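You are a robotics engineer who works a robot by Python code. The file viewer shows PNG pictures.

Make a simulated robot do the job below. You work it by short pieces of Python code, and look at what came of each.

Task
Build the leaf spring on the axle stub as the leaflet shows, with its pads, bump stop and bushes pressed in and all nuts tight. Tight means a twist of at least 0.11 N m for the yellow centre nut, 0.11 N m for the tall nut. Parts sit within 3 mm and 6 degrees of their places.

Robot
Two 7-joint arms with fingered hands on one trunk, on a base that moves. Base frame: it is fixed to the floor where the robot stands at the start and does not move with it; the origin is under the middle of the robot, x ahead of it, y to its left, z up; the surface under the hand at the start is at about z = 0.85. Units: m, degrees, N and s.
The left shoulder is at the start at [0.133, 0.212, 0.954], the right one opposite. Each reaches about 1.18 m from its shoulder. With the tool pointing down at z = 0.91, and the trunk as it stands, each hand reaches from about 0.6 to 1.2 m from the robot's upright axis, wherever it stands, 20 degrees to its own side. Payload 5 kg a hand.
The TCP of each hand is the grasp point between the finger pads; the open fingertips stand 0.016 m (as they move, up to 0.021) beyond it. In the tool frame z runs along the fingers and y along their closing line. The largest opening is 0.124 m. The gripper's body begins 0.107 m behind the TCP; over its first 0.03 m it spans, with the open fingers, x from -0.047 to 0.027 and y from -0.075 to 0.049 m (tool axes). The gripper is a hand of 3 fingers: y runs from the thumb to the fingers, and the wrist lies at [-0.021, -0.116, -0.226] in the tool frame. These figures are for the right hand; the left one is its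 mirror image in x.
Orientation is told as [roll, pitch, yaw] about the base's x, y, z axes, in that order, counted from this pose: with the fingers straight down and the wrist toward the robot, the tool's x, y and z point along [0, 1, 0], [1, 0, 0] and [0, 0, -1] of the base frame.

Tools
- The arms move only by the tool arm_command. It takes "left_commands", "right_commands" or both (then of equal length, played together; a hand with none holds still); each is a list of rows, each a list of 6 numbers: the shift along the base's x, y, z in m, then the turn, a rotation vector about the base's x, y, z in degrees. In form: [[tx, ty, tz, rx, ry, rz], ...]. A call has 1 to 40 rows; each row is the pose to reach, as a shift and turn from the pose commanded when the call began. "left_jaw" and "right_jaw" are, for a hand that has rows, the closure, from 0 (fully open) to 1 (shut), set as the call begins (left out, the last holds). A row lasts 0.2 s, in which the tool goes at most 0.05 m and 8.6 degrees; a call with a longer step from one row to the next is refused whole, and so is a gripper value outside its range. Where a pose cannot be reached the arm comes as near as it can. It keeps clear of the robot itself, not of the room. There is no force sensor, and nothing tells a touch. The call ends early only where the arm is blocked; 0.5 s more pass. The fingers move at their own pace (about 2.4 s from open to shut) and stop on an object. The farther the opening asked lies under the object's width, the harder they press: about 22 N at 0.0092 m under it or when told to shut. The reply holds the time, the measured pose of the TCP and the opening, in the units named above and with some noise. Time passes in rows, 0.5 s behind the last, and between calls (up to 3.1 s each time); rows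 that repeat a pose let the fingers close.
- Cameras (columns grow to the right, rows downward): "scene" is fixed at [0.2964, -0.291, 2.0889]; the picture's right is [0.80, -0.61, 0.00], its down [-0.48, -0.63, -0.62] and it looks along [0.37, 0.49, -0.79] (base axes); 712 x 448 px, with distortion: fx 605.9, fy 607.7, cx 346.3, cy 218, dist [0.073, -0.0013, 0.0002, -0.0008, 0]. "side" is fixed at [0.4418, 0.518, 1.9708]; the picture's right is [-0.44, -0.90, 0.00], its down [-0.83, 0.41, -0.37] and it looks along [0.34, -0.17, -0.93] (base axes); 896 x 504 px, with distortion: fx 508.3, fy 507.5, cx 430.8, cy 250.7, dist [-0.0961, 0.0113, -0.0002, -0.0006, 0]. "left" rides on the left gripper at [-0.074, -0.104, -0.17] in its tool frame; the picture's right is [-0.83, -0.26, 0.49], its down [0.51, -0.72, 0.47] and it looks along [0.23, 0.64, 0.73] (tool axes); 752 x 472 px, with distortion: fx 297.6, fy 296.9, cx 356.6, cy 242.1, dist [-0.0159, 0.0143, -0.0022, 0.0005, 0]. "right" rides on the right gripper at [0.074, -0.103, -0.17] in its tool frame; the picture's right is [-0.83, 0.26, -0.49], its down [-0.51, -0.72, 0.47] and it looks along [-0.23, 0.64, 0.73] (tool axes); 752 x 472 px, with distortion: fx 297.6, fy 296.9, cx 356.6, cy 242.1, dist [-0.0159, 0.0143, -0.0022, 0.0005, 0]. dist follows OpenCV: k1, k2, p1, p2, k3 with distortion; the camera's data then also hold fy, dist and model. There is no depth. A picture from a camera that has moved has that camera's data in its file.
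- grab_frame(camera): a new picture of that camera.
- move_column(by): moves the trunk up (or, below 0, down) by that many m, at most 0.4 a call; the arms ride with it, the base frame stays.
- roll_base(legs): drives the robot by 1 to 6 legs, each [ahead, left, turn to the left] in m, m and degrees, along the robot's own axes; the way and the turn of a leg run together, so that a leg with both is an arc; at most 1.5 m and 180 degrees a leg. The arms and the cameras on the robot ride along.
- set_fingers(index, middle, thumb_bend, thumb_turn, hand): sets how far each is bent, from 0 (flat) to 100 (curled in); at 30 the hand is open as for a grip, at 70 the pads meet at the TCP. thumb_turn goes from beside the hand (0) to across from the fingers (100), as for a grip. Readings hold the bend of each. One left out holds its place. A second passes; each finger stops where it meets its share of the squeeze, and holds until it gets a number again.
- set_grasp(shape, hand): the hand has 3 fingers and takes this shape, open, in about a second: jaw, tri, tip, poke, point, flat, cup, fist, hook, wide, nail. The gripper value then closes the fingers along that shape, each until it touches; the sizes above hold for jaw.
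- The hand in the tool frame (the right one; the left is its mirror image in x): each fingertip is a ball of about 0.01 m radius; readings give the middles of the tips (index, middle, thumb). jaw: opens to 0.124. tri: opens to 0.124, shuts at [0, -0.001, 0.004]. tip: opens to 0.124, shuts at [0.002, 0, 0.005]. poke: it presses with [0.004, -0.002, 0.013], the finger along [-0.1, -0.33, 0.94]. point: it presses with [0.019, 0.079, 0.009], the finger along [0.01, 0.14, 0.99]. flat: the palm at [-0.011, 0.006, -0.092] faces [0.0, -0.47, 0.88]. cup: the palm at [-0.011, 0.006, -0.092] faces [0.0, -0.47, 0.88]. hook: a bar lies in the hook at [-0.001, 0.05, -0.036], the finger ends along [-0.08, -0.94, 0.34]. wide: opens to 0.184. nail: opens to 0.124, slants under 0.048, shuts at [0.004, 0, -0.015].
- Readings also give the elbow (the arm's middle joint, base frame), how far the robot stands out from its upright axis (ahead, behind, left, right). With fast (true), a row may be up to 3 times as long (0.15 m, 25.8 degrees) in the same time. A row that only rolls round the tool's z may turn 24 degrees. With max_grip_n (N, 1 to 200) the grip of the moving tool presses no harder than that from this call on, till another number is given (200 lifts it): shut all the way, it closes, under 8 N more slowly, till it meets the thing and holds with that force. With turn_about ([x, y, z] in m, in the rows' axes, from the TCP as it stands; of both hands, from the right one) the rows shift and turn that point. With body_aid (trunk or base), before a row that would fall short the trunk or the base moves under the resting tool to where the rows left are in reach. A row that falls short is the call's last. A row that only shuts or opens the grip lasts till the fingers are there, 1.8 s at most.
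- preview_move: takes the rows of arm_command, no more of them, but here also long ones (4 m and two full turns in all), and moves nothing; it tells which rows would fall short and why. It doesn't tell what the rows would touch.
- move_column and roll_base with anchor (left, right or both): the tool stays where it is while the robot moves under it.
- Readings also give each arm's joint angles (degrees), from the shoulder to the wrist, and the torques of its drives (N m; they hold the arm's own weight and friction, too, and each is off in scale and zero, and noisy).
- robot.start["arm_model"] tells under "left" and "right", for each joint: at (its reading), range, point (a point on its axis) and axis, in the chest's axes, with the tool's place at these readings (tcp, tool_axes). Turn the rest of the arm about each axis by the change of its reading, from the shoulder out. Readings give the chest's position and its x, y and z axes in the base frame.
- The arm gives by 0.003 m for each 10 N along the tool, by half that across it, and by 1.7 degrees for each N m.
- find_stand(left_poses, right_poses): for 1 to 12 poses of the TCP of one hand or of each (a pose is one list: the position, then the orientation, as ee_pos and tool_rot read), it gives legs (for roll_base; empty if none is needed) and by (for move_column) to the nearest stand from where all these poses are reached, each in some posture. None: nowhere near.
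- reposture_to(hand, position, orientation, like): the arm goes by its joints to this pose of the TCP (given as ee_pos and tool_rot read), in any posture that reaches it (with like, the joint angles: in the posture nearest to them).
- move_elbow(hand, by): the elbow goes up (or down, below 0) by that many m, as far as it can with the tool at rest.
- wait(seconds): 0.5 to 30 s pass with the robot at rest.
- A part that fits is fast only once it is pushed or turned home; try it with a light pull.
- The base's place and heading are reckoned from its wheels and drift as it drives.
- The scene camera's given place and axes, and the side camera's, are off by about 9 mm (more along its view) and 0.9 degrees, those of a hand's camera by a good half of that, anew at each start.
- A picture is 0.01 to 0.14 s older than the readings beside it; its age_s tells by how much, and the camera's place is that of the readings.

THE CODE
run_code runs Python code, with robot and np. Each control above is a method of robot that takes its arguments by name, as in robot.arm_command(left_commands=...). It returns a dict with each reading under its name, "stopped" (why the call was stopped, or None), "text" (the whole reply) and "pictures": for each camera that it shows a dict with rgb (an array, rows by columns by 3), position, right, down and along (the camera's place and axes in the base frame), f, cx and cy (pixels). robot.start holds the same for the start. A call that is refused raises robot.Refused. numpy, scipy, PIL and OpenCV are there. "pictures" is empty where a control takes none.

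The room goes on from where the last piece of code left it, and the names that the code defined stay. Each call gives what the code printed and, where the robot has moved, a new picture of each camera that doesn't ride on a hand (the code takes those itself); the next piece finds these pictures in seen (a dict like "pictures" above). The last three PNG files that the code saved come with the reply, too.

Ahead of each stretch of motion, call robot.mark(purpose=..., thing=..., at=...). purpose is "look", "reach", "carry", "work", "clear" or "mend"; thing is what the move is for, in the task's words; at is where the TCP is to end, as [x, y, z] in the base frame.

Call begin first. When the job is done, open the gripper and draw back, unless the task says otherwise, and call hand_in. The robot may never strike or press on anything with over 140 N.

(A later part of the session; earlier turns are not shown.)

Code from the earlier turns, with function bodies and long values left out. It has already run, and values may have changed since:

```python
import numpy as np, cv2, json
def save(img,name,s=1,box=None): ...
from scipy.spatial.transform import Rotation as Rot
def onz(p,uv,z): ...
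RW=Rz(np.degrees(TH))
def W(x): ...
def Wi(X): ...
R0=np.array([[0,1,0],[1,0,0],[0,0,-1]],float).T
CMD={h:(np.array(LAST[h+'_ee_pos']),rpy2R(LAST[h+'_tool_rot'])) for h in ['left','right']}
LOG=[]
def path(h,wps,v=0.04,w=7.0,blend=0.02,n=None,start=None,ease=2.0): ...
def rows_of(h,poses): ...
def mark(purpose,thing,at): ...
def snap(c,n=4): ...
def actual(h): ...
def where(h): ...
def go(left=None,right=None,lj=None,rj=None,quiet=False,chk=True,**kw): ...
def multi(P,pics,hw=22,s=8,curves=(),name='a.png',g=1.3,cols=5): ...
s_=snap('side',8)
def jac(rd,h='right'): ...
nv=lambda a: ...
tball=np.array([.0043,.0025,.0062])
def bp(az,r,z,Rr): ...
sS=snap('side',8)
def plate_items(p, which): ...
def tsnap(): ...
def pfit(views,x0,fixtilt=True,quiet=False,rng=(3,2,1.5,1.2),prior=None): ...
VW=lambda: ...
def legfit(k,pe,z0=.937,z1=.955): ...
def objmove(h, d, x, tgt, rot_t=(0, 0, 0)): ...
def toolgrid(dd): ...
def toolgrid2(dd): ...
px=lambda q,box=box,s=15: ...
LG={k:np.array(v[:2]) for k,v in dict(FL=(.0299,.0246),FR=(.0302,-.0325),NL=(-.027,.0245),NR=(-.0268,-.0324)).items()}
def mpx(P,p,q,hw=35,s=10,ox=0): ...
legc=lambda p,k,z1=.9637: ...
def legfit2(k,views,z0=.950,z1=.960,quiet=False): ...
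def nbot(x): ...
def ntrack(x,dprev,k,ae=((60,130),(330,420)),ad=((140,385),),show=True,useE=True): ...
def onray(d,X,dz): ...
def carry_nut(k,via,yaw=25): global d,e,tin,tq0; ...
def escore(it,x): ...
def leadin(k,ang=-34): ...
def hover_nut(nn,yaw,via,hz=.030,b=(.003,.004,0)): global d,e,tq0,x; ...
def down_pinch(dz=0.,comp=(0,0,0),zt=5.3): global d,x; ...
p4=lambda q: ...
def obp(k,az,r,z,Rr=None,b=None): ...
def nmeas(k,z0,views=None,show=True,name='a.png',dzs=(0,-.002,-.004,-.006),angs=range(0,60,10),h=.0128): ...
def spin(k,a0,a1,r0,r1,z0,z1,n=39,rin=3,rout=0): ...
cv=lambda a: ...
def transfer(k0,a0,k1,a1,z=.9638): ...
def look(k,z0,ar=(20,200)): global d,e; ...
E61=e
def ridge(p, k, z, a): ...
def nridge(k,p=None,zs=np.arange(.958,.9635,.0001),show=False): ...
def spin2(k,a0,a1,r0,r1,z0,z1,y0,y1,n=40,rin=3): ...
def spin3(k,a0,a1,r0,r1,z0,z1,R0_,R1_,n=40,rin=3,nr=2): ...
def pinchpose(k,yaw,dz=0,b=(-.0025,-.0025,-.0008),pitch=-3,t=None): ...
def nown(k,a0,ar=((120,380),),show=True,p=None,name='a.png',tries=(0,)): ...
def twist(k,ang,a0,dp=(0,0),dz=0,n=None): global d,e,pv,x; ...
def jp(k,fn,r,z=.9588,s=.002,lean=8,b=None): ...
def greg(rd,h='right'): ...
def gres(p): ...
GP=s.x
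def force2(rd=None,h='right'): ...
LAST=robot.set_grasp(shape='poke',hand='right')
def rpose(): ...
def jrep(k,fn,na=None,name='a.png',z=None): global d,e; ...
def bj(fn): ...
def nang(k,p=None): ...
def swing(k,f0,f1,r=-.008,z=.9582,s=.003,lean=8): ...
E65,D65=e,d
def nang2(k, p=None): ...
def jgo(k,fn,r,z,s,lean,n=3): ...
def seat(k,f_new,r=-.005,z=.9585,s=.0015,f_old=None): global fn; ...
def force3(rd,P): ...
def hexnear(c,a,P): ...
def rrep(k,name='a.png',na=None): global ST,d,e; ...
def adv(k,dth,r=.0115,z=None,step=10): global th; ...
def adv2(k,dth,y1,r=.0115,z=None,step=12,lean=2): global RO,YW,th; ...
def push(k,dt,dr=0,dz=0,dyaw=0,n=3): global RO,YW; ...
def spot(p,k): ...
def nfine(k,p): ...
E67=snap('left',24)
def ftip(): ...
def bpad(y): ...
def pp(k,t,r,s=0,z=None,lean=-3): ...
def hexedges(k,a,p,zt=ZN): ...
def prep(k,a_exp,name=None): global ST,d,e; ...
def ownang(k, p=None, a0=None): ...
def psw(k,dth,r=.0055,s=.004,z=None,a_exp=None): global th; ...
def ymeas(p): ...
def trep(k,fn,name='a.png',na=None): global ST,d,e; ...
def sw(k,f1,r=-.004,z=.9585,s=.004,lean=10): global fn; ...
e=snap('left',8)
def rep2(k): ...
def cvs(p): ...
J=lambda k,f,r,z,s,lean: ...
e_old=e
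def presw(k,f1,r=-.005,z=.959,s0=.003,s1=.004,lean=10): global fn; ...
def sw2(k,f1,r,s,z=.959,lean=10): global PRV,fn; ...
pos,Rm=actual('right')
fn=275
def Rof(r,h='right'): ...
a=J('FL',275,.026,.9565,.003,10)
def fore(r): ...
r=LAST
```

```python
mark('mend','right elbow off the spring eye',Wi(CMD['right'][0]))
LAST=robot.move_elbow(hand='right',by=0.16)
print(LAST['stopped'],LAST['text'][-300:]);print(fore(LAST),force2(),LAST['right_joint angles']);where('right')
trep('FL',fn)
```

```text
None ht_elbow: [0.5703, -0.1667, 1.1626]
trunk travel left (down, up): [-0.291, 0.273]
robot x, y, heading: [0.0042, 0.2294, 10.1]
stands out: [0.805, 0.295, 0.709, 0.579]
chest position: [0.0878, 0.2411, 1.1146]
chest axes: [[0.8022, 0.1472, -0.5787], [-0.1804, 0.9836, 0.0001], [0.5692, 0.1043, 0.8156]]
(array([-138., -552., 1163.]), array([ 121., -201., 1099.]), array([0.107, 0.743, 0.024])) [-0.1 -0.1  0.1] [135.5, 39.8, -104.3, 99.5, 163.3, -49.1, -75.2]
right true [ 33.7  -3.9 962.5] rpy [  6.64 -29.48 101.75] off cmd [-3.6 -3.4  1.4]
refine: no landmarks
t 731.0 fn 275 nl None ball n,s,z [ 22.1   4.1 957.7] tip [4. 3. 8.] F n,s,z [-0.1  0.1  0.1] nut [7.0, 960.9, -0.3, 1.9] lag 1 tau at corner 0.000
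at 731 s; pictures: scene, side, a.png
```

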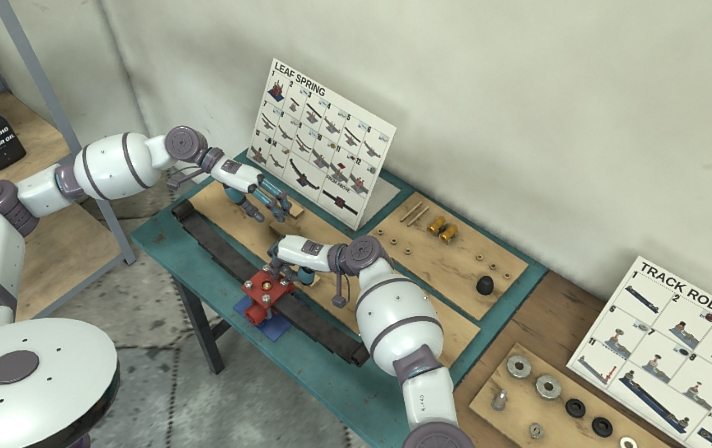

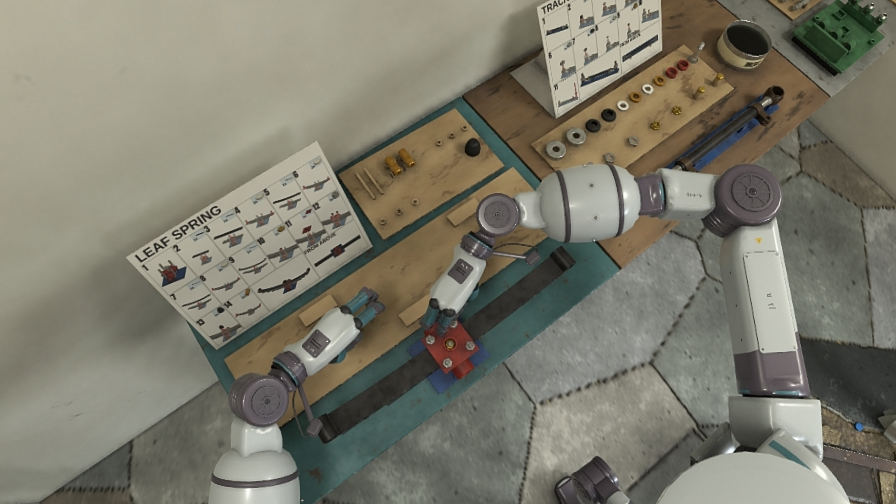

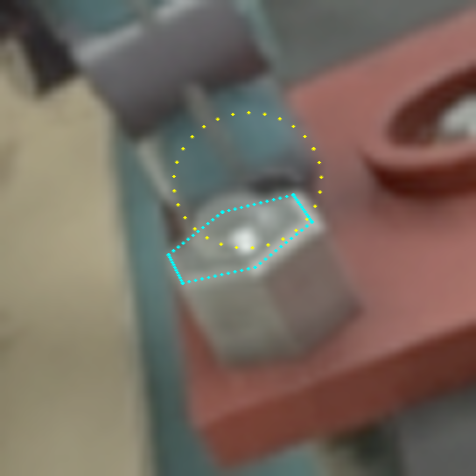

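```python
sN=snap('side',8);cN=snap('scene',8)
def eyecv(v0,z0=.996,r=.016,us=(-.021,.024)):
    t=np.linspace(0,2*np.pi,40);return [W(np.c_[u+0*t,v0+r*np.cos(t),z0+r*np.sin(t)]) for u in us]
a1=multi(np.r_[0,-.29,.996],[sN,cN,e],hw=30,s=7,curves=eyecv(-.290),name=None,g=1.8)
a2=multi(np.r_[0,.282,.996],[sN,cN],hw=30,s=7,curves=eyecv(.282),name=None,g=1.8)
o=np.zeros((a1.shape[0]*2,a1.shape[1],3),np.uint8);o[:a1.shape[0]]=a1;o[a1.shape[0]:,:a2.shape[1]]=a2;save(o,'a.png')
print(sS['rd']['clock'],s_['rd']['clock'] if 'rd' in s_ else None)
```

```text
473.2 360.6
at 731 s; pictures: a.png
```

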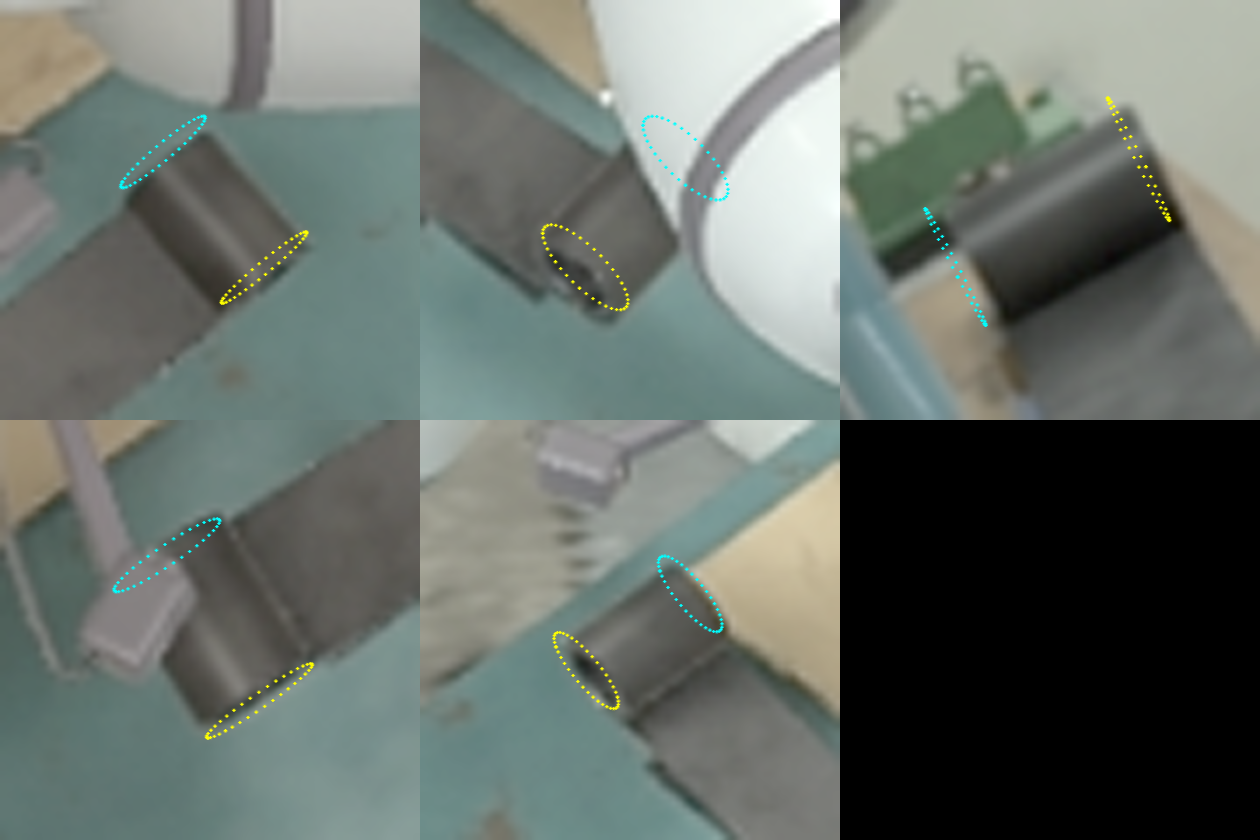

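```python
a1=multi(np.r_[0,-.29,.996],[sS,sN],hw=30,s=7,curves=eyecv(-.290),name=None,g=1.8)
a2=multi(np.r_[0,.282,.996],[sS,sN],hw=30,s=7,curves=eyecv(.282),name=None,g=1.8)
save(np.vstack([a1,a2]),'a.png')
import os,glob
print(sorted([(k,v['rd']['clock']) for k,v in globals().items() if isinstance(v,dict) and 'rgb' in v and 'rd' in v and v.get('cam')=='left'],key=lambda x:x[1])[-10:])
```

```text
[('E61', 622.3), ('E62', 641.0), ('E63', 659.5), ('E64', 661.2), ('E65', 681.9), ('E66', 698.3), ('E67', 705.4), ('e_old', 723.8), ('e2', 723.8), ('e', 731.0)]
at 731 s; pictures: a.png
```

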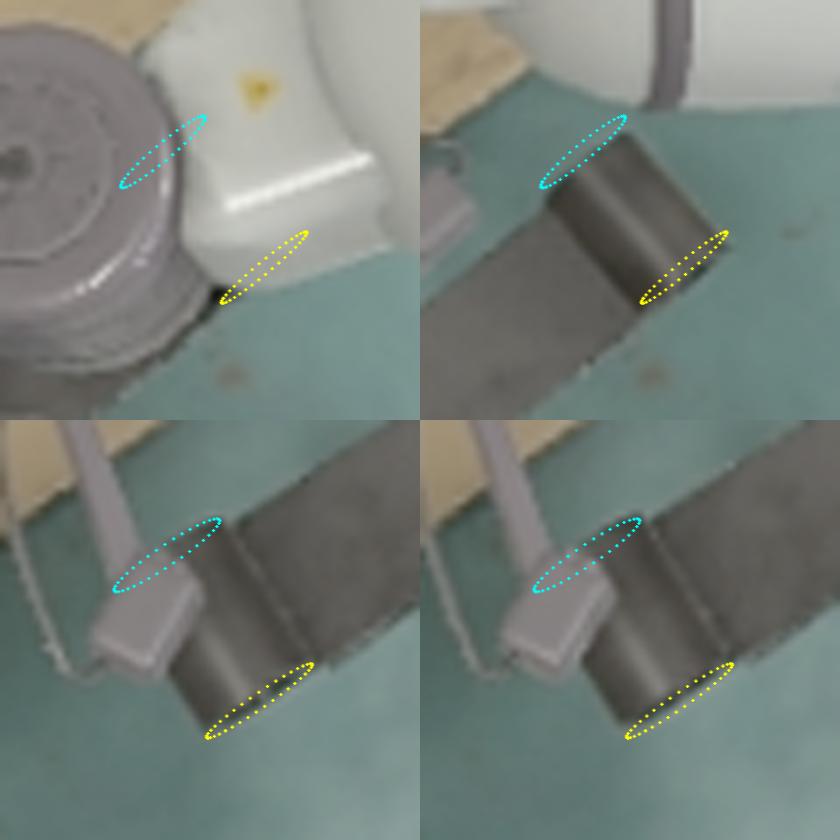

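```python
a1=multi(np.r_[0,-.29,.996],[E61,E65,E67,e_old,e],hw=26,s=6,curves=eyecv(-.290),name=None,g=1.8)
save(a1,'a.png')
```

```text
at 731 s; pictures: a.png
```

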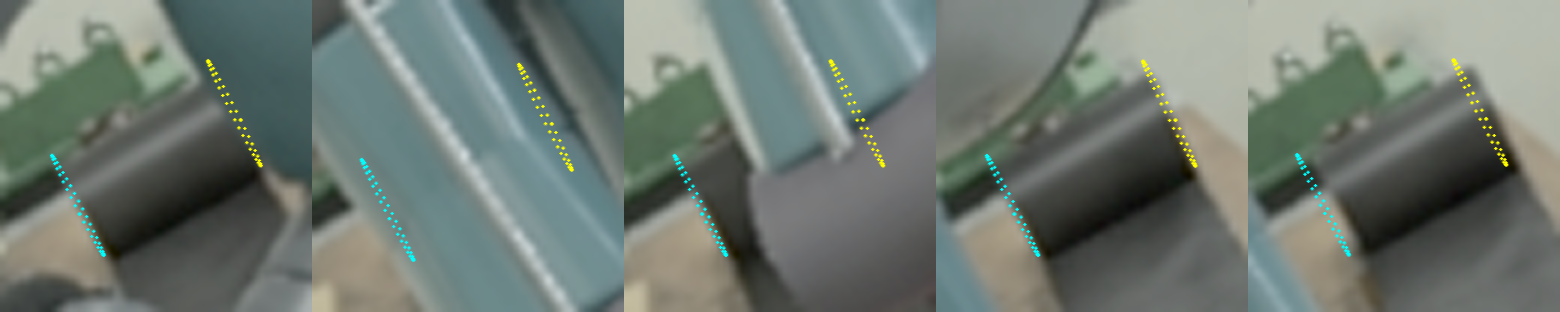

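```python
# contact force on the forearm, from the logged torques
r=LOG[-1][1];dt=(np.array(r['right_joint torques'])-GP[28:35])/(1+GP[21:28])-greg(r)@GP[:21]
Jx=jac(r);off=np.array([.024,-.292,1.012])-Wi(np.array(r['right_ee_pos']));Jp=(Jx[:,:3]+np.cross(Jx[:,3:],off))[:4]
print('force on eye',np.linalg.lstsq(Jp,dt[:4],rcond=None)[0])
mark('work','far-left tall nut',J('FL',160,-.004,.958,.006,10)[0])
go(right=path('right',[J('FL',275,.015,.9578,.002,10),J('FL',275,-.003,.958,.002,10)],n=7,ease=1,blend=0),quiet=True);PRV=(-.003,.002)
print(LAST['stopped'],fore(LAST),LAST['right_joint angles']);trep('FL',fn);rep2('FL')
```

```text
force on eye [-26.5021   2.2789 -52.8954]
None (array([-124., -543., 1115.]), array([ 122., -178., 1102.]), array([0.096, 0.672, 0.024])) [128.0, 38.3, -93.7, 99.0, 152.7, -50.1, -66.0]
t 733.1 fn 275 nl 3 ball n,s,z [ 14.8   2.1 956.2] tip [ 6. -8.  4.] F n,s,z [15.5 -1.4  0.3] nut [9.0, 960.7, 0.3, 2.2] lag 3 tau at corner 0.055
ball az 267 r 14.9 |F| 16 from az 270 | H30: flat 278 s 2.9 fric.angle -8 tau 0.026 | H0: flat 248 s -4.8 fric.angle 21 tau -0.021
at 733 s; pictures: scene, side, a.png
```

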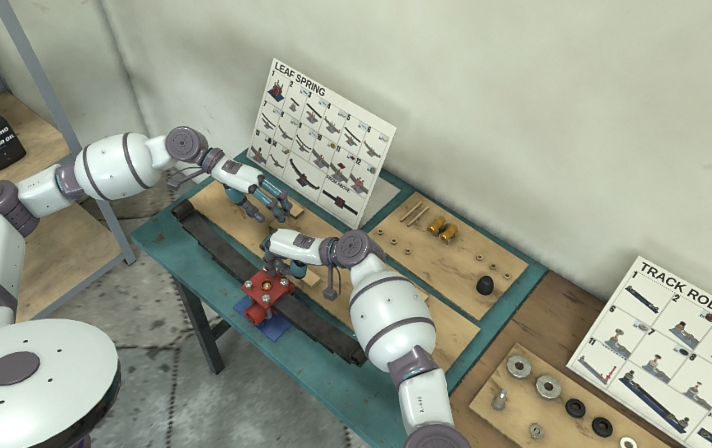

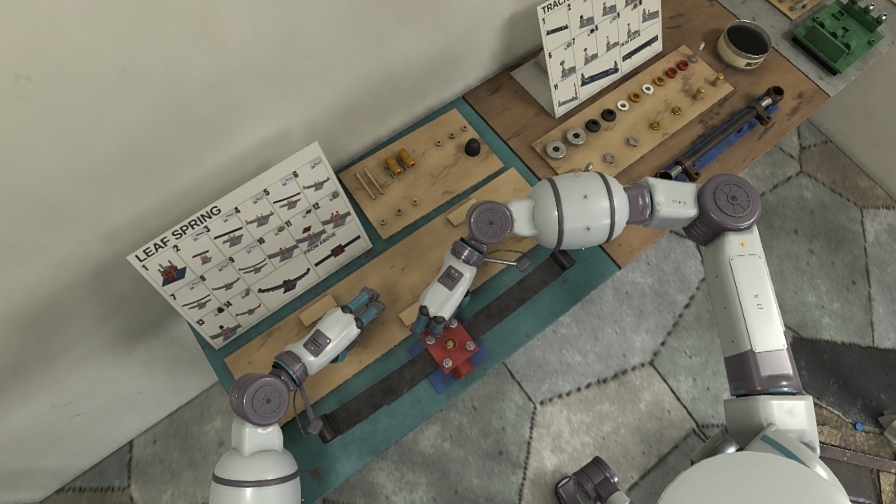

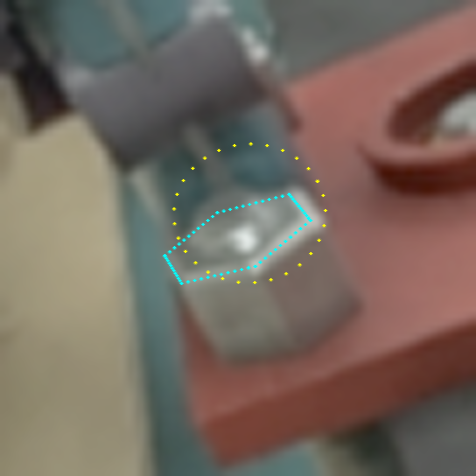

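```python
sw2('FL',250,-.004,.004,z=.9585);print(fore(LAST),LAST['right_joint angles'])
```

```text
None
t 734.4 fn 250 nl 17 ball n,s,z [ 15.8   1.7 955.1] tip [ 5. -6.  6.] F n,s,z [29.9  4.4  1.6] nut [38.0, 960.5, 0.3, 3.2] lag -3 tau at corner 0.189
ball az 244 r 15.9 |F| 30 from az 258 | H30: flat 247 s 0.9 fric.angle 11 tau 0.074 | H0: flat 217 s -7.2 fric.angle 19 tau 0.056
(array([-165., -591., 1156.]), array([  26., -201., 1101.]), array([ 0.1  ,  0.811, -0.011])) [135.3, 45.6, -101.9, 114.9, 132.4, -21.6, -36.0]
at 734 s; pictures: scene, side, a.png
```

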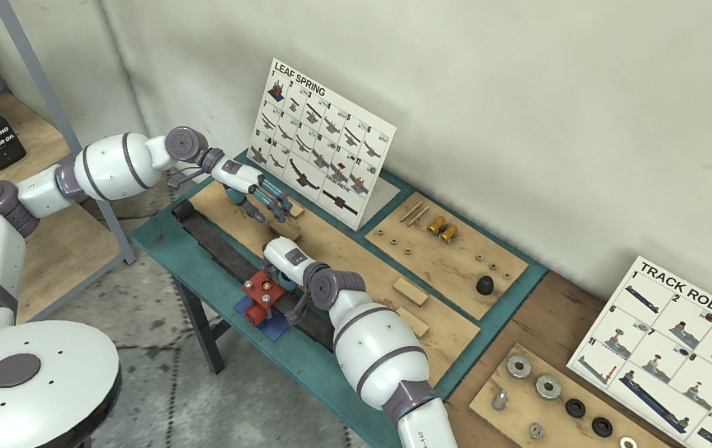

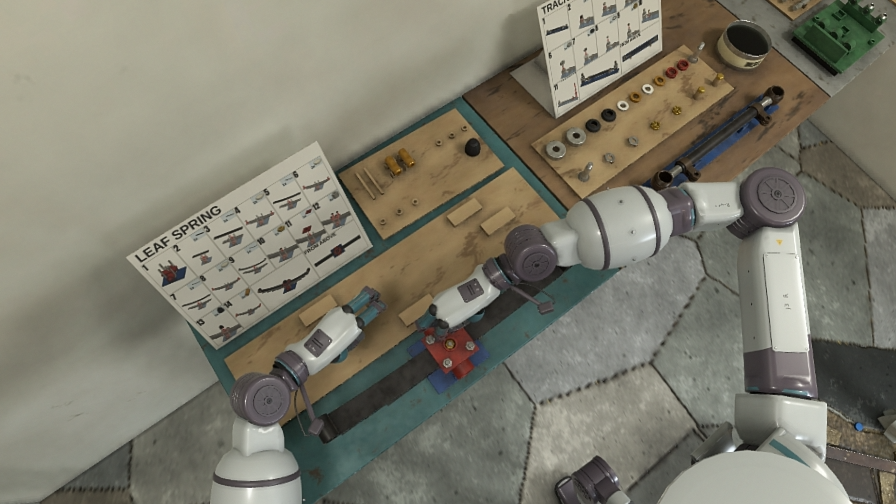

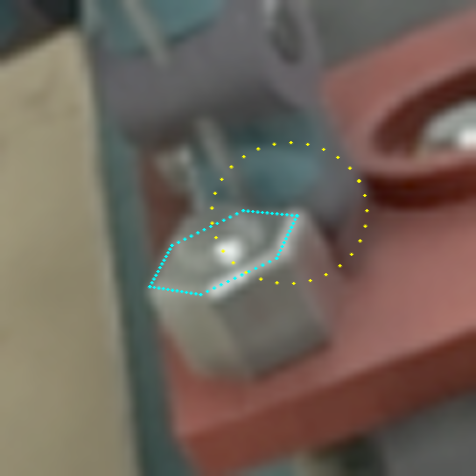

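```python
sw2('FL',217,-.004,.004,z=.9592);print(fore(LAST),LAST['right_joint angles'])
```

```text
None
t 737.2 fn 217 nl 30 ball n,s,z [ 16.5   0.9 966.2] tip [ 6. -4.  4.] F n,s,z [30.2  7.7 -9.3] nut [35.0, 960.5, -0.3, 2.6] lag 27 tau at corner 0.088
ball az 214 r 16.5 |F| 31 from az 231 | H30: flat 244 s 8.3 fric.angle 17 tau 0.088 | H0: flat 214 s -0.0 fric.angle 17 tau 0.076
(array([-176., -581.,  981.]), array([ -94., -167., 1108.]), array([ 0.106,  0.695, -0.021])) [104.5, 43.7, -66.0, 131.2, 44.3, -51.9, 48.7]
at 737 s; pictures: scene, side, a.png
```

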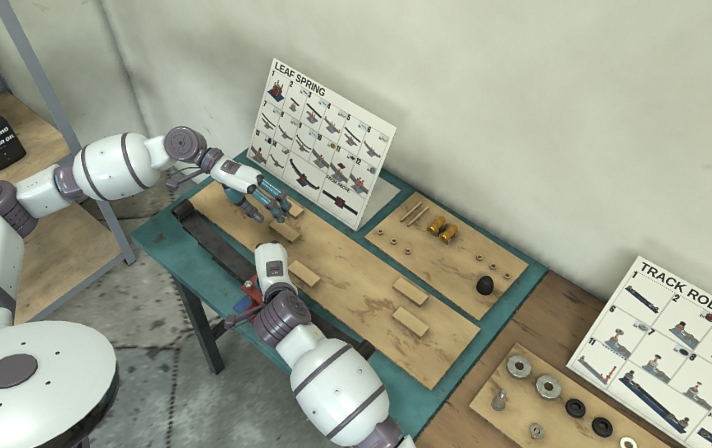

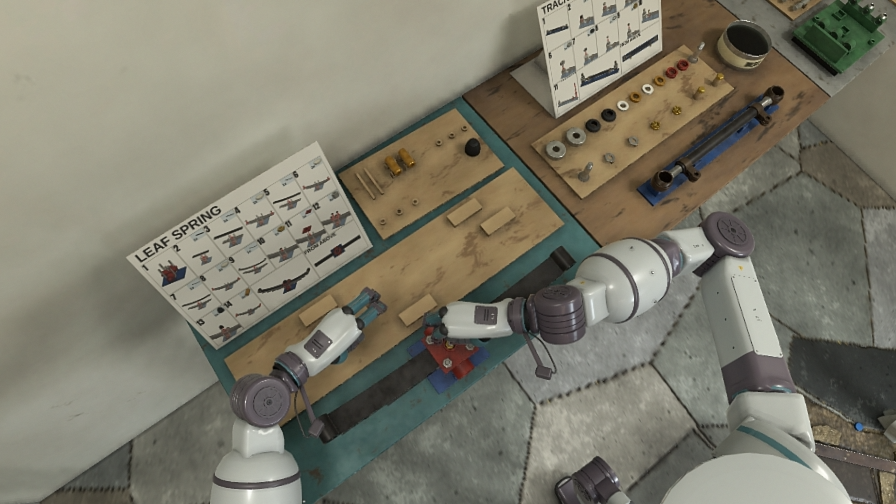

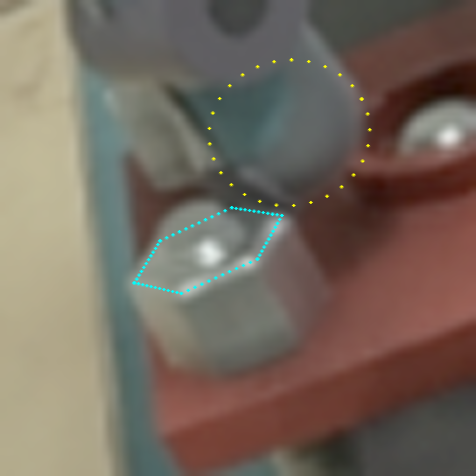

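```python
r=LAST;print([np.round(x,2) for x in force3(r,np.r_[LG['FL'],.962]+.009*nv(217))]);where('right')
sO=sN;cO=cN;sN=snap('side',8);cN=snap('scene',8)
a1=multi(np.r_[0,-.29,.996],[sO,sN,e],hw=30,s=7,curves=eyecv(-.290),name=None,g=1.8)
a2=multi(np.r_[0,.282,.996],[sO,sN],hw=30,s=7,curves=eyecv(.282),name=None,g=1.8)
o=np.zeros((a1.shape[0]*2,a1.shape[1],3),np.uint8);o[:a1.shape[0]]=a1;o[a1.shape[0]:,:a2.shape[1]]=a2;save(o,'a.png')
save(e['rgb'],'b.png')
df=np.abs(sN['rgb'].astype(int)-sS['rgb'].astype(int)).max(2);save(np.repeat(np.clip(df*4,0,255).astype(np.uint8)[...,None],3,2),'c.png')
```

```text
[array([19.72, 24.57, -9.01]), array([-0.6,  0.8, -0.5,  0.2, -0.3,  0.5,  0.1]), np.float64(-0.01), array([0.87, 1.09, 0.81, 0.13])]
right true [ 24.7  13.8 972.2] rpy [  6.62 -29.39  44.12] off cmd [ -8.7 -12.3   8.2]
at 737 s; pictures: a.png, b.png, c.png
```

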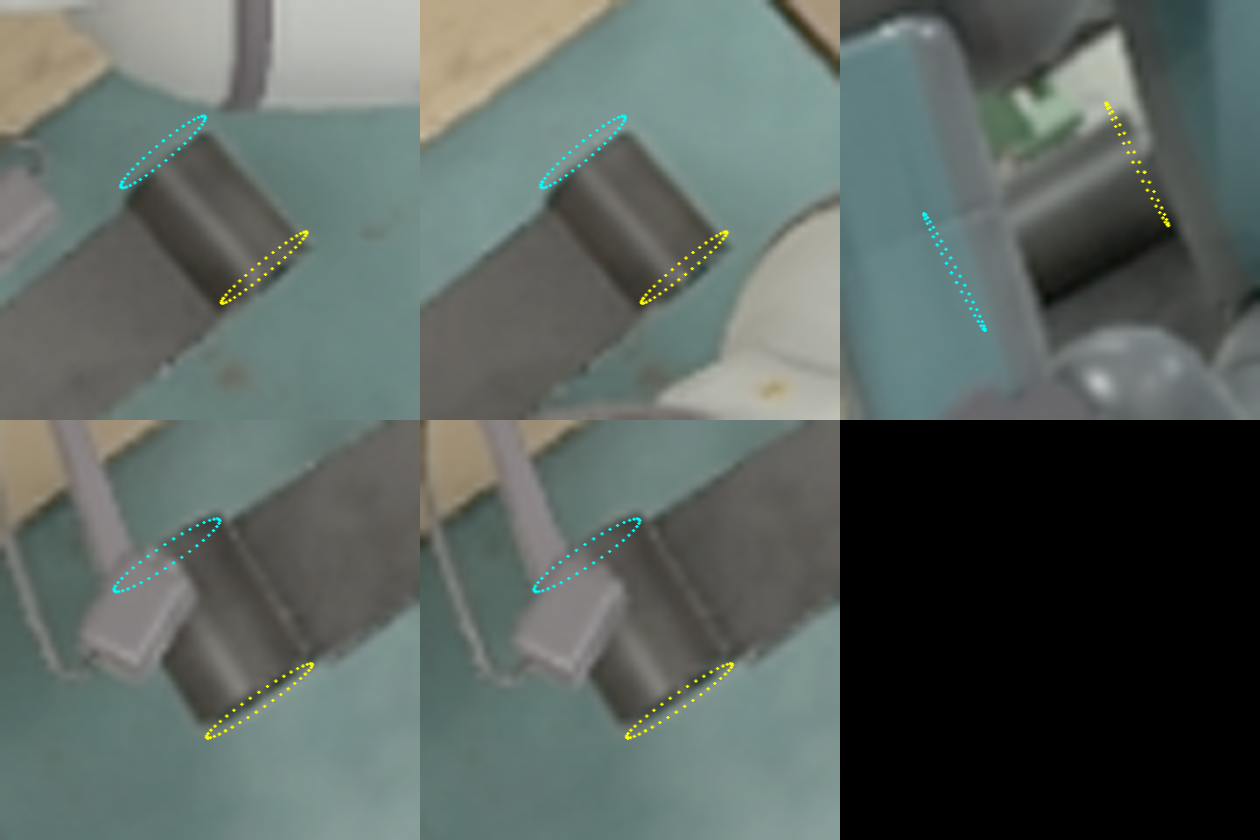

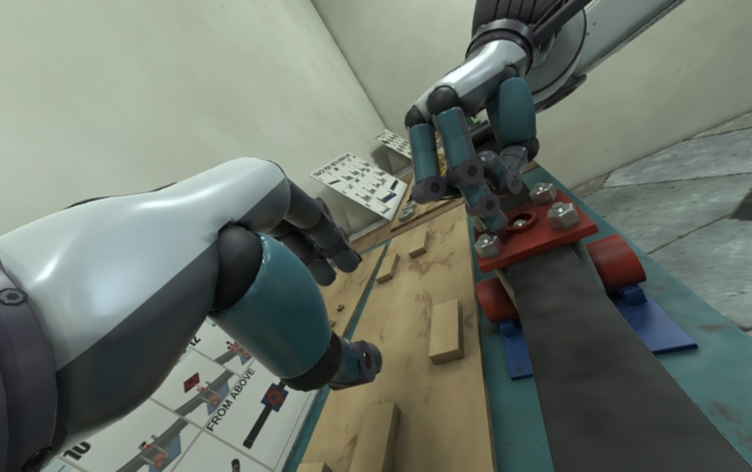

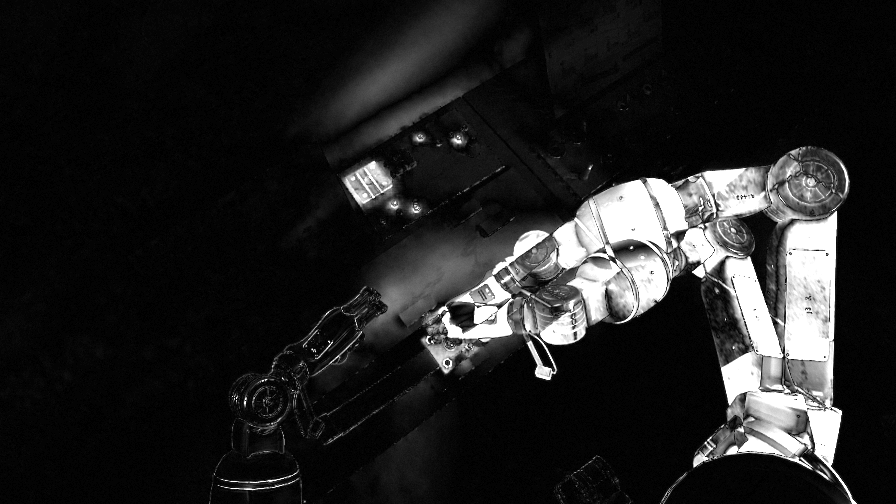

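```python
mark('mend','far-left tall nut',J('FL',214,.0225,.9595,.014,10)[0])
rows=path('right',[J('FL',217,.012,.963,.004,10),J('FL',217,.026,.966,.005,10),J('FL',215,.025,.9645,.012,10),J('FL',214,.0225,.9592,.014,10)],n=10,ease=1,blend=.004)
go(right=rows,quiet=True);fn=214;PRV=(.0225,.014)
print(LAST['stopped'],fore(LAST),LAST['right_joint angles']);trep('FL',fn);rep2('FL')
```

```text
None (array([-174., -576.,  968.]), array([-124., -158., 1101.]), array([ 0.119,  0.672, -0.021])) [102.2, 43.1, -65.1, 135.5, 38.2, -57.5, 54.3]
t 739.5 fn 214 nl 33 ball n,s,z [ 22.6  13.  958. ] tip [4. 3. 8.] F n,s,z [ 0.1 -0.2  0.9] nut [35.0, 961.1, -0.6, 2.2] lag 30 tau at corner -0.002
ball az 184 r 26.0 |F| 0 from az 146 | H30: flat 184 s -0.1 fric.angle -38 tau -0.001 | H0: flat 214 s 13.0 fric.angle -38 tau -0.001
at 740 s; pictures: scene, side, a.png
```

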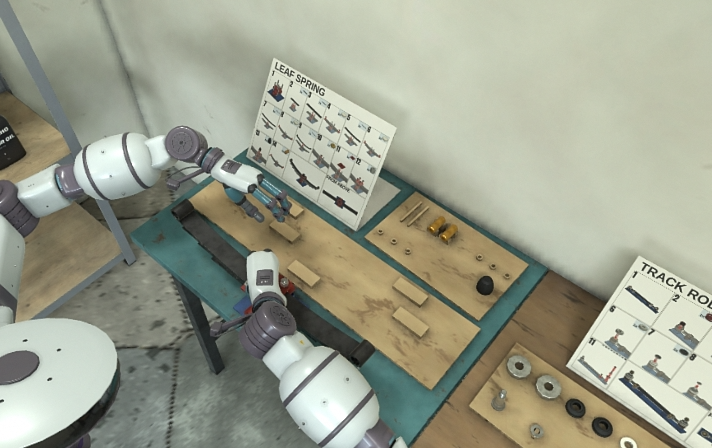

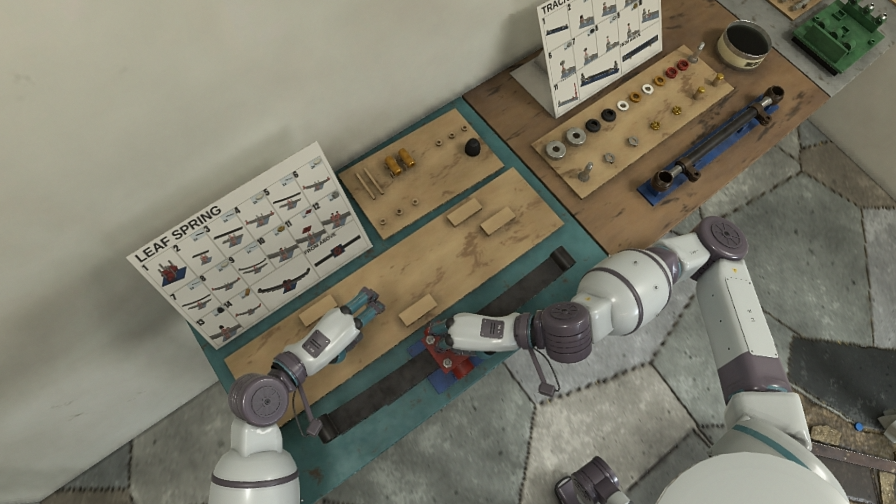

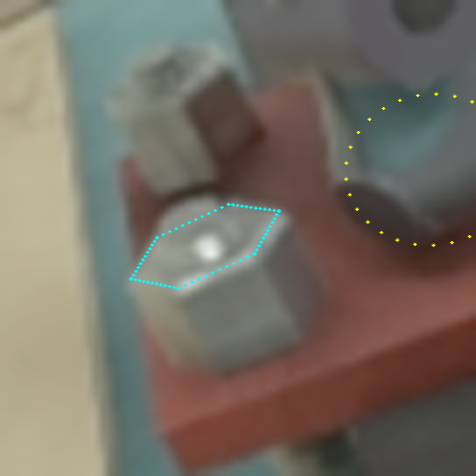

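```python
mark('work','far-left tall nut',J('FL',160,-.004,.958,.006,10)[0])
go(right=path('right',[J('FL',210,.0145,.959,.0105,10),J('FL',201,-.004,.9588,.007,10)],n=9,ease=1,blend=0),quiet=True);fn=201;PRV=(-.004,.007)
print(LAST['stopped'],fore(LAST),LAST['right_joint angles']);trep('FL',fn);rep2('FL')
```

```text
None (array([-149., -536.,  954.]), array([-143., -118., 1101.]), array([ 0.116,  0.559, -0.021])) [102.2, 36.8, -65.8, 135.8, 27.1, -72.9, 65.2]
t 741.8 fn 201 nl 30 ball n,s,z [ 16.6   6.8 956.1] tip [ 4. -8.  4.] F n,s,z [22.7 -0.5 -0.2] nut [38.0, 960.9, 0.3, 2.4] lag -14 tau at corner 0.146
ball az 179 r 17.9 |F| 23 from az 200 | H30: flat 187 s 2.6 fric.angle 13 tau 0.098 | H0: flat 157 s -6.7 fric.angle 30 tau 0.047
at 742 s; pictures: scene, side, a.png
```

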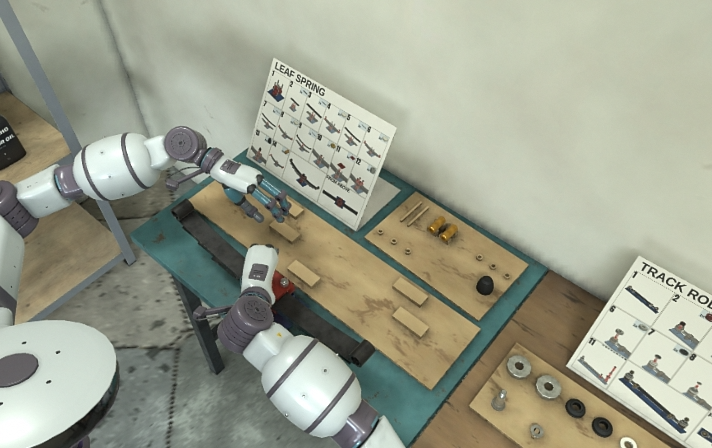

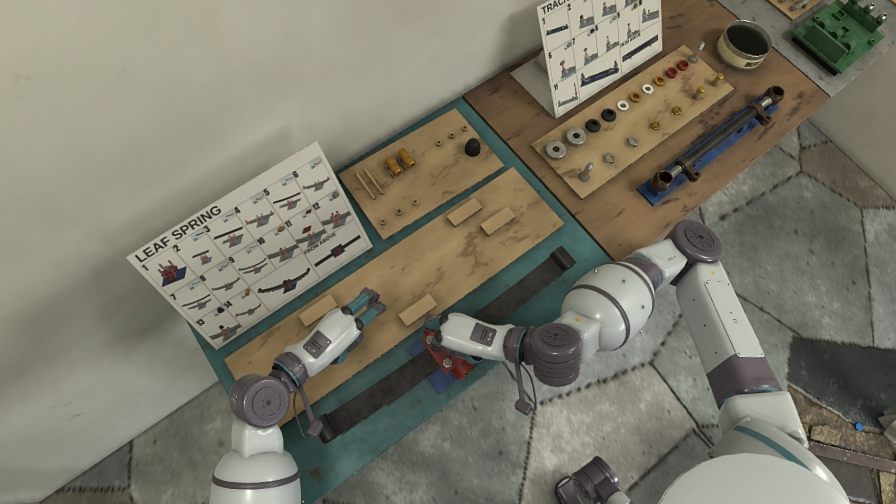

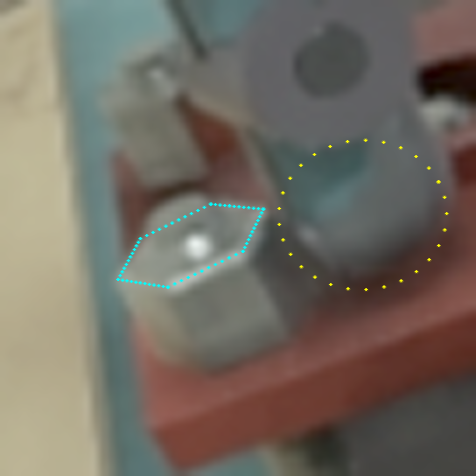

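```python
for px,z in [((660,182),.89),((640,192),.85),((652,204),.85),((775,97),.89),((600,250),.8465),((618,268),.8465),((410,395),.8465),((585,172),.89)]:
    print(px,np.round(Wi(onz(sN,px,z))*1000))
print(robot.preview_move(right_commands=rows_of('right',[(W(a),b) for a,b in[J('FL',195,-.007,.9588,.010,10)]]))['text'])
```

```text
(660, 182) [  19. -667.  890.]
(640, 192) [  35. -633.  850.]
(652, 204) [  -7. -634.  850.]
(775, 97) [   13. -1139.   890.]
(600, 250) [ -19. -443.  846.]
(618, 268) [ -78. -446.  846.]
(410, 395) [-24. 117. 846.]
(585, 172) [ 149. -532.  890.]
every row is in reach
right fingertips at the last pose, as now bent (base frame): [[0.622, 0.435, 0.96], [0.618, 0.402, 1.01], [0.606, 0.421, 1.004]]
at 742 s; pictures: scene, side
```

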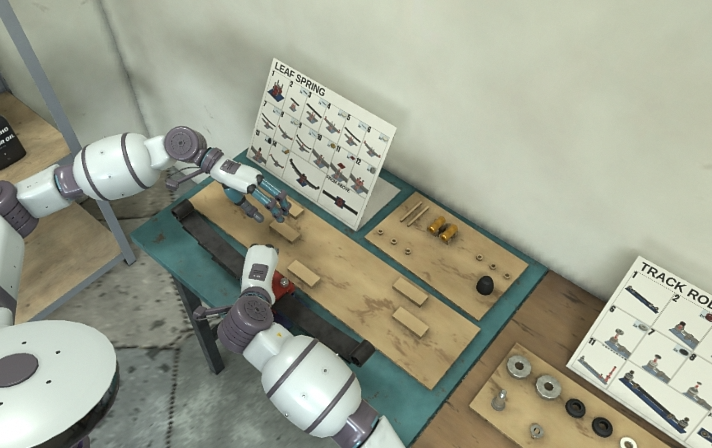

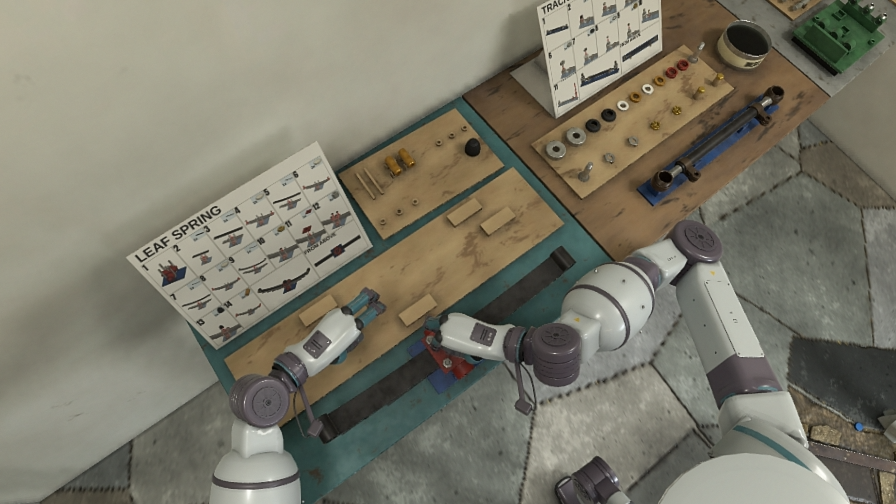

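```python
def sw3(k,f1,r,s,z=.9588,lean=10,n=4):
    global fn,PRV
    n=max(n,int(np.ceil(abs(fn-f1)/8.3)));r0,s0=PRV
    go(right=[(W(a),b) for a,b in[J(k,fn+(f1-fn)*t,r0+(r-r0)*t,z,s0+(s-s0)*t,lean) for t in np.linspace(0,1,n+1)[1:]]],quiet=True);fn=f1;PRV=(r,s)
    print(LAST['stopped'],fore(LAST),LAST['right_joint angles']);trep(k,fn);rep2(k)
sw3('FL',195,-.0065,.0092)
```

```text
None (array([-130., -507.,  948.]), array([-156.,  -96., 1103.]), array([ 0.11 ,  0.486, -0.021])) [102.3, 33.4, -66.4, 136.2, 23.3, -81.4, 69.0]
t 743.1 fn 195 nl 42 ball n,s,z [ 16.    9.4 958.1] tip [ 5. -7.  3.] F n,s,z [30.3  2.5  2. ] nut [35.0, 960.7, 0.3, 2.7] lag -11 tau at corner 0.206
ball az 164 r 18.5 |F| 30 from az 200 | H30: flat 184 s 6.2 fric.angle 25 tau 0.206 | H0: flat 154 s -3.3 fric.angle 46 tau 0.107
at 743 s; pictures: scene, side, a.png
```

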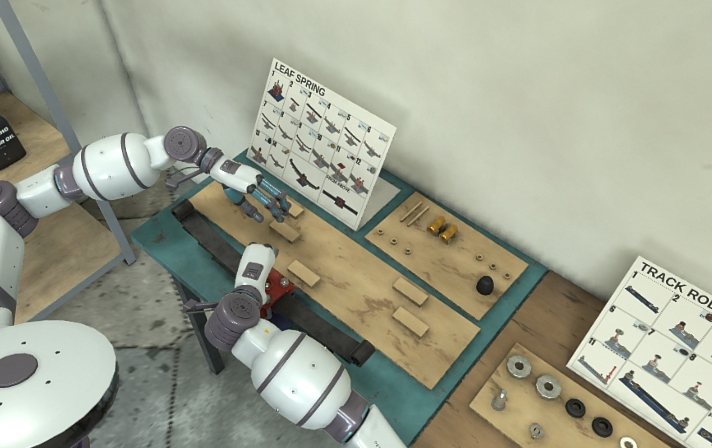

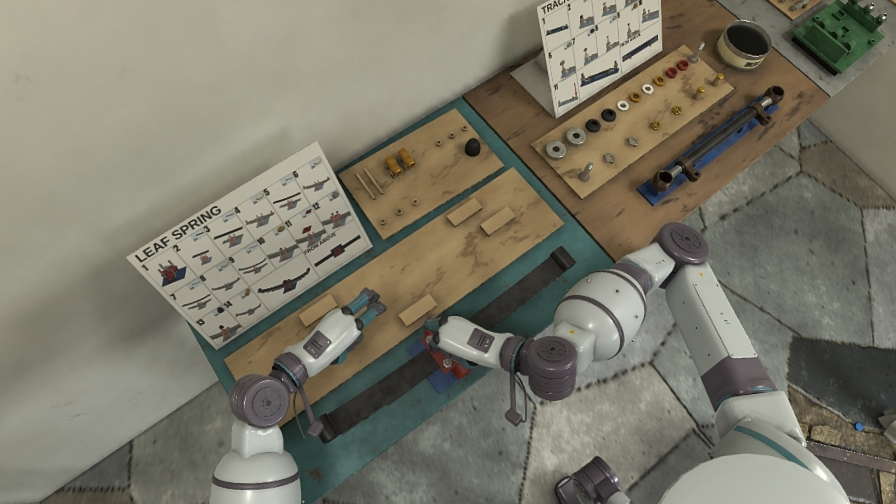

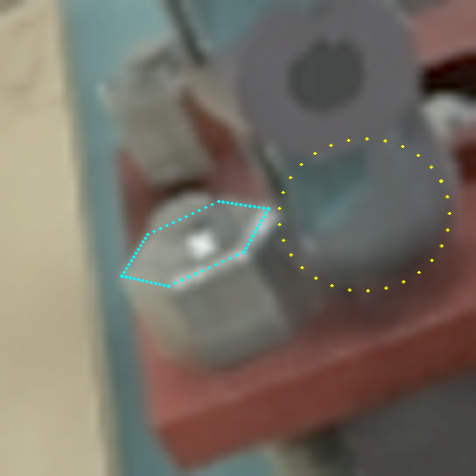

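```python
sw3('FL',178,-.0068,.0092)
```

```text
None (array([-102., -442.,  943.]), array([-185.,  -38., 1104.]), array([ 0.094,  0.323, -0.021])) [102.8, 24.8, -69.3, 135.5, 13.4, -102.8, 77.5]
t 744.4 fn 178 nl 20 ball n,s,z [ 16.6   7.4 958.8] tip [ 5. -7.  3.] F n,s,z [35.6  8.7  1.9] nut [26.0, 960.7, -0.0, 1.7] lag -3 tau at corner 0.253
ball az 154 r 18.2 |F| 37 from az 192 | H30: flat 175 s 6.6 fric.angle 29 tau 0.253 | H0: flat 145 s -2.8 fric.angle 47 tau 0.149
at 744 s; pictures: scene, side, a.png
```

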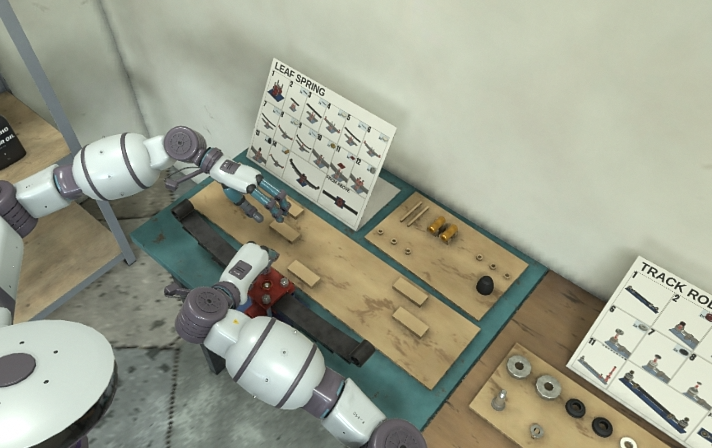

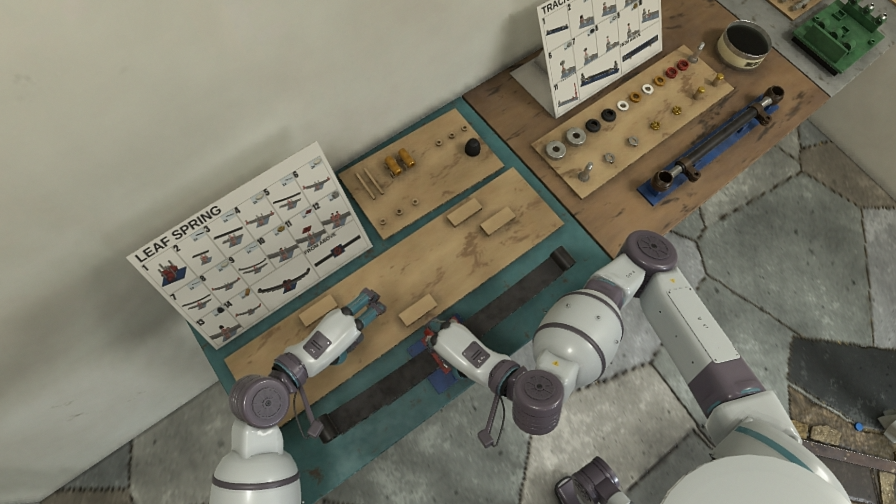

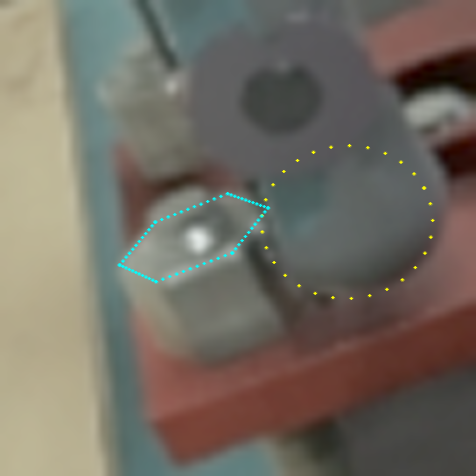

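```python
print('FR',nang2('FR'))
mark('reach','far-right tall nut',J('FR',218,.024,.9592,.004,10)[0])
rows=path('right',[J('FL',179,.012,.959,.008,10),J('FL',182,.026,.962,.007,10)],n=6,ease=1,blend=0)
rows+=path('right',[J('FL',186,.026,.980,.005,10),J('FR',212,.025,.981,.004,10),J('FR',218,.0245,.971,.004,10),J('FR',218,.024,.9592,.004,10)],n=12,ease=1.5,blend=.008,w=8,start=rows[-1])
for a,b in rows: print(np.round(Wi(a+b@tball)*1000), end=' ')
go(right=rows,quiet=True);fn=218;print(LAST['stopped'],fore(LAST),LAST['right_joint angles'])
trep('FR',fn);rep2('FR');print('FL',nang2('FL'))
```

```text
FR (np.float64(6.0), np.float64(960.7), np.float64(-0.6), np.float64(0.7))
[ 36.  36. 960.] [ 29.  35. 960.] [ 22.  35. 960.] [ 16.  34. 961.] [ 10.  33. 963.] [  7.  33. 963.] [  7.  32. 969.] [  7.  27. 981.] [  7.  18. 981.] [  8.   8. 981.] [  8.  -1. 982.] [  8. -11. 982.] [  9. -20. 982.] [  9. -30. 982.] [ 10. -38. 982.] [ 11. -40. 976.] [ 11. -41. 966.] [ 12. -41. 960.] None (array([-237., -640.,  981.]), array([-107., -234., 1103.]), array([ 0.122,  0.874, -0.021])) [99.2, 53.4, -60.7, 135.1, 50.6, -47.5, 42.0]
t 748.5 fn 218 nl 34 ball n,s,z [ 25.2   2.1 957.8] tip [4. 3. 8.] F n,s,z [-0.4 -0.3  0.9] nut [7.0, 960.9, -0.6, 1.3] lag -2 tau at corner -0.005
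ball az 213 r 25.3 |F| 1 from az 75 | H30: flat 216 s 1.2 fric.angle -141 tau -0.003 | H0: flat 186 s -11.6 fric.angle -137 tau -0.003
FL (np.float64(23.0), np.float64(960.9), np.float64(-0.3), np.float64(2.1))
at 748 s; pictures: scene, side, a.png
```

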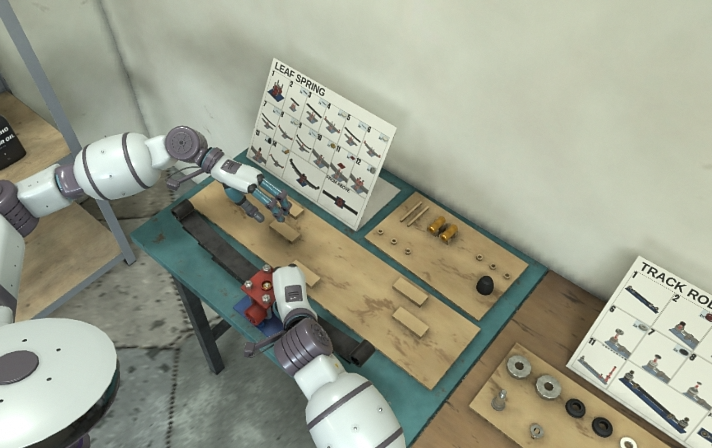

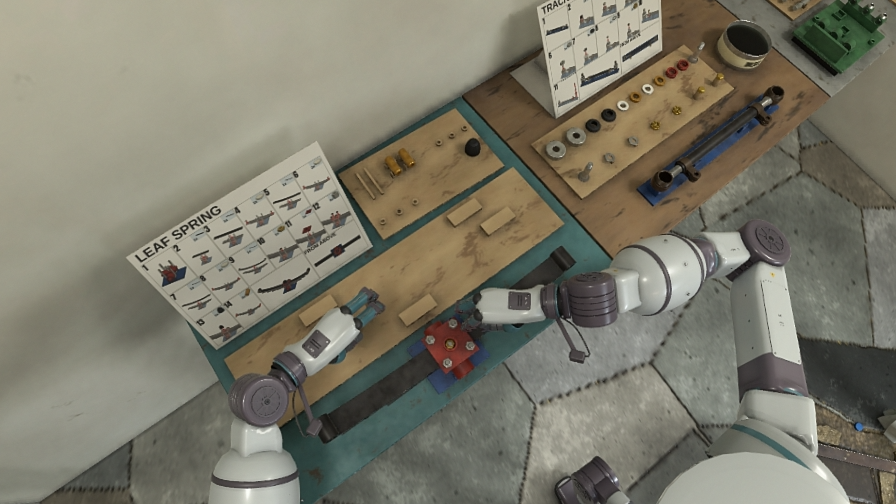

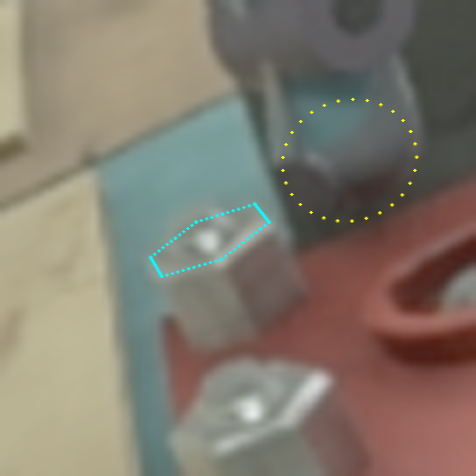

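```python
mark('work','far-right tall nut',J('FR',175,-.007,.9588,.010,10)[0])
presw('FR',193,r=-.005,z=.9588,s0=.0052,s1=.0075);PRV=(-.005,.0075);print(fore(LAST),LAST['right_joint angles'])
```

```text
None
t 751.0 fn 193 nl 39 ball n,s,z [ 17.7   7.  958.4] tip [  6. -10.   2.] F n,s,z [24.7  5.3  0.5] nut [37.0, 960.7, 0.3, 2.4] lag -7 tau at corner 0.181
ball az 171 r 19.1 |F| 25 from az 205 | H30: flat 186 s 4.8 fric.angle 20 tau 0.180 | H0: flat 156 s -5.0 fric.angle 47 tau 0.078
(array([-173., -559.,  944.]), array([-158., -148., 1103.]), array([ 0.135,  0.622, -0.021])) [98.9, 40.6, -61.8, 139.3, 25.2, -79.1, 66.8]
at 751 s; pictures: scene, side, a.png
```

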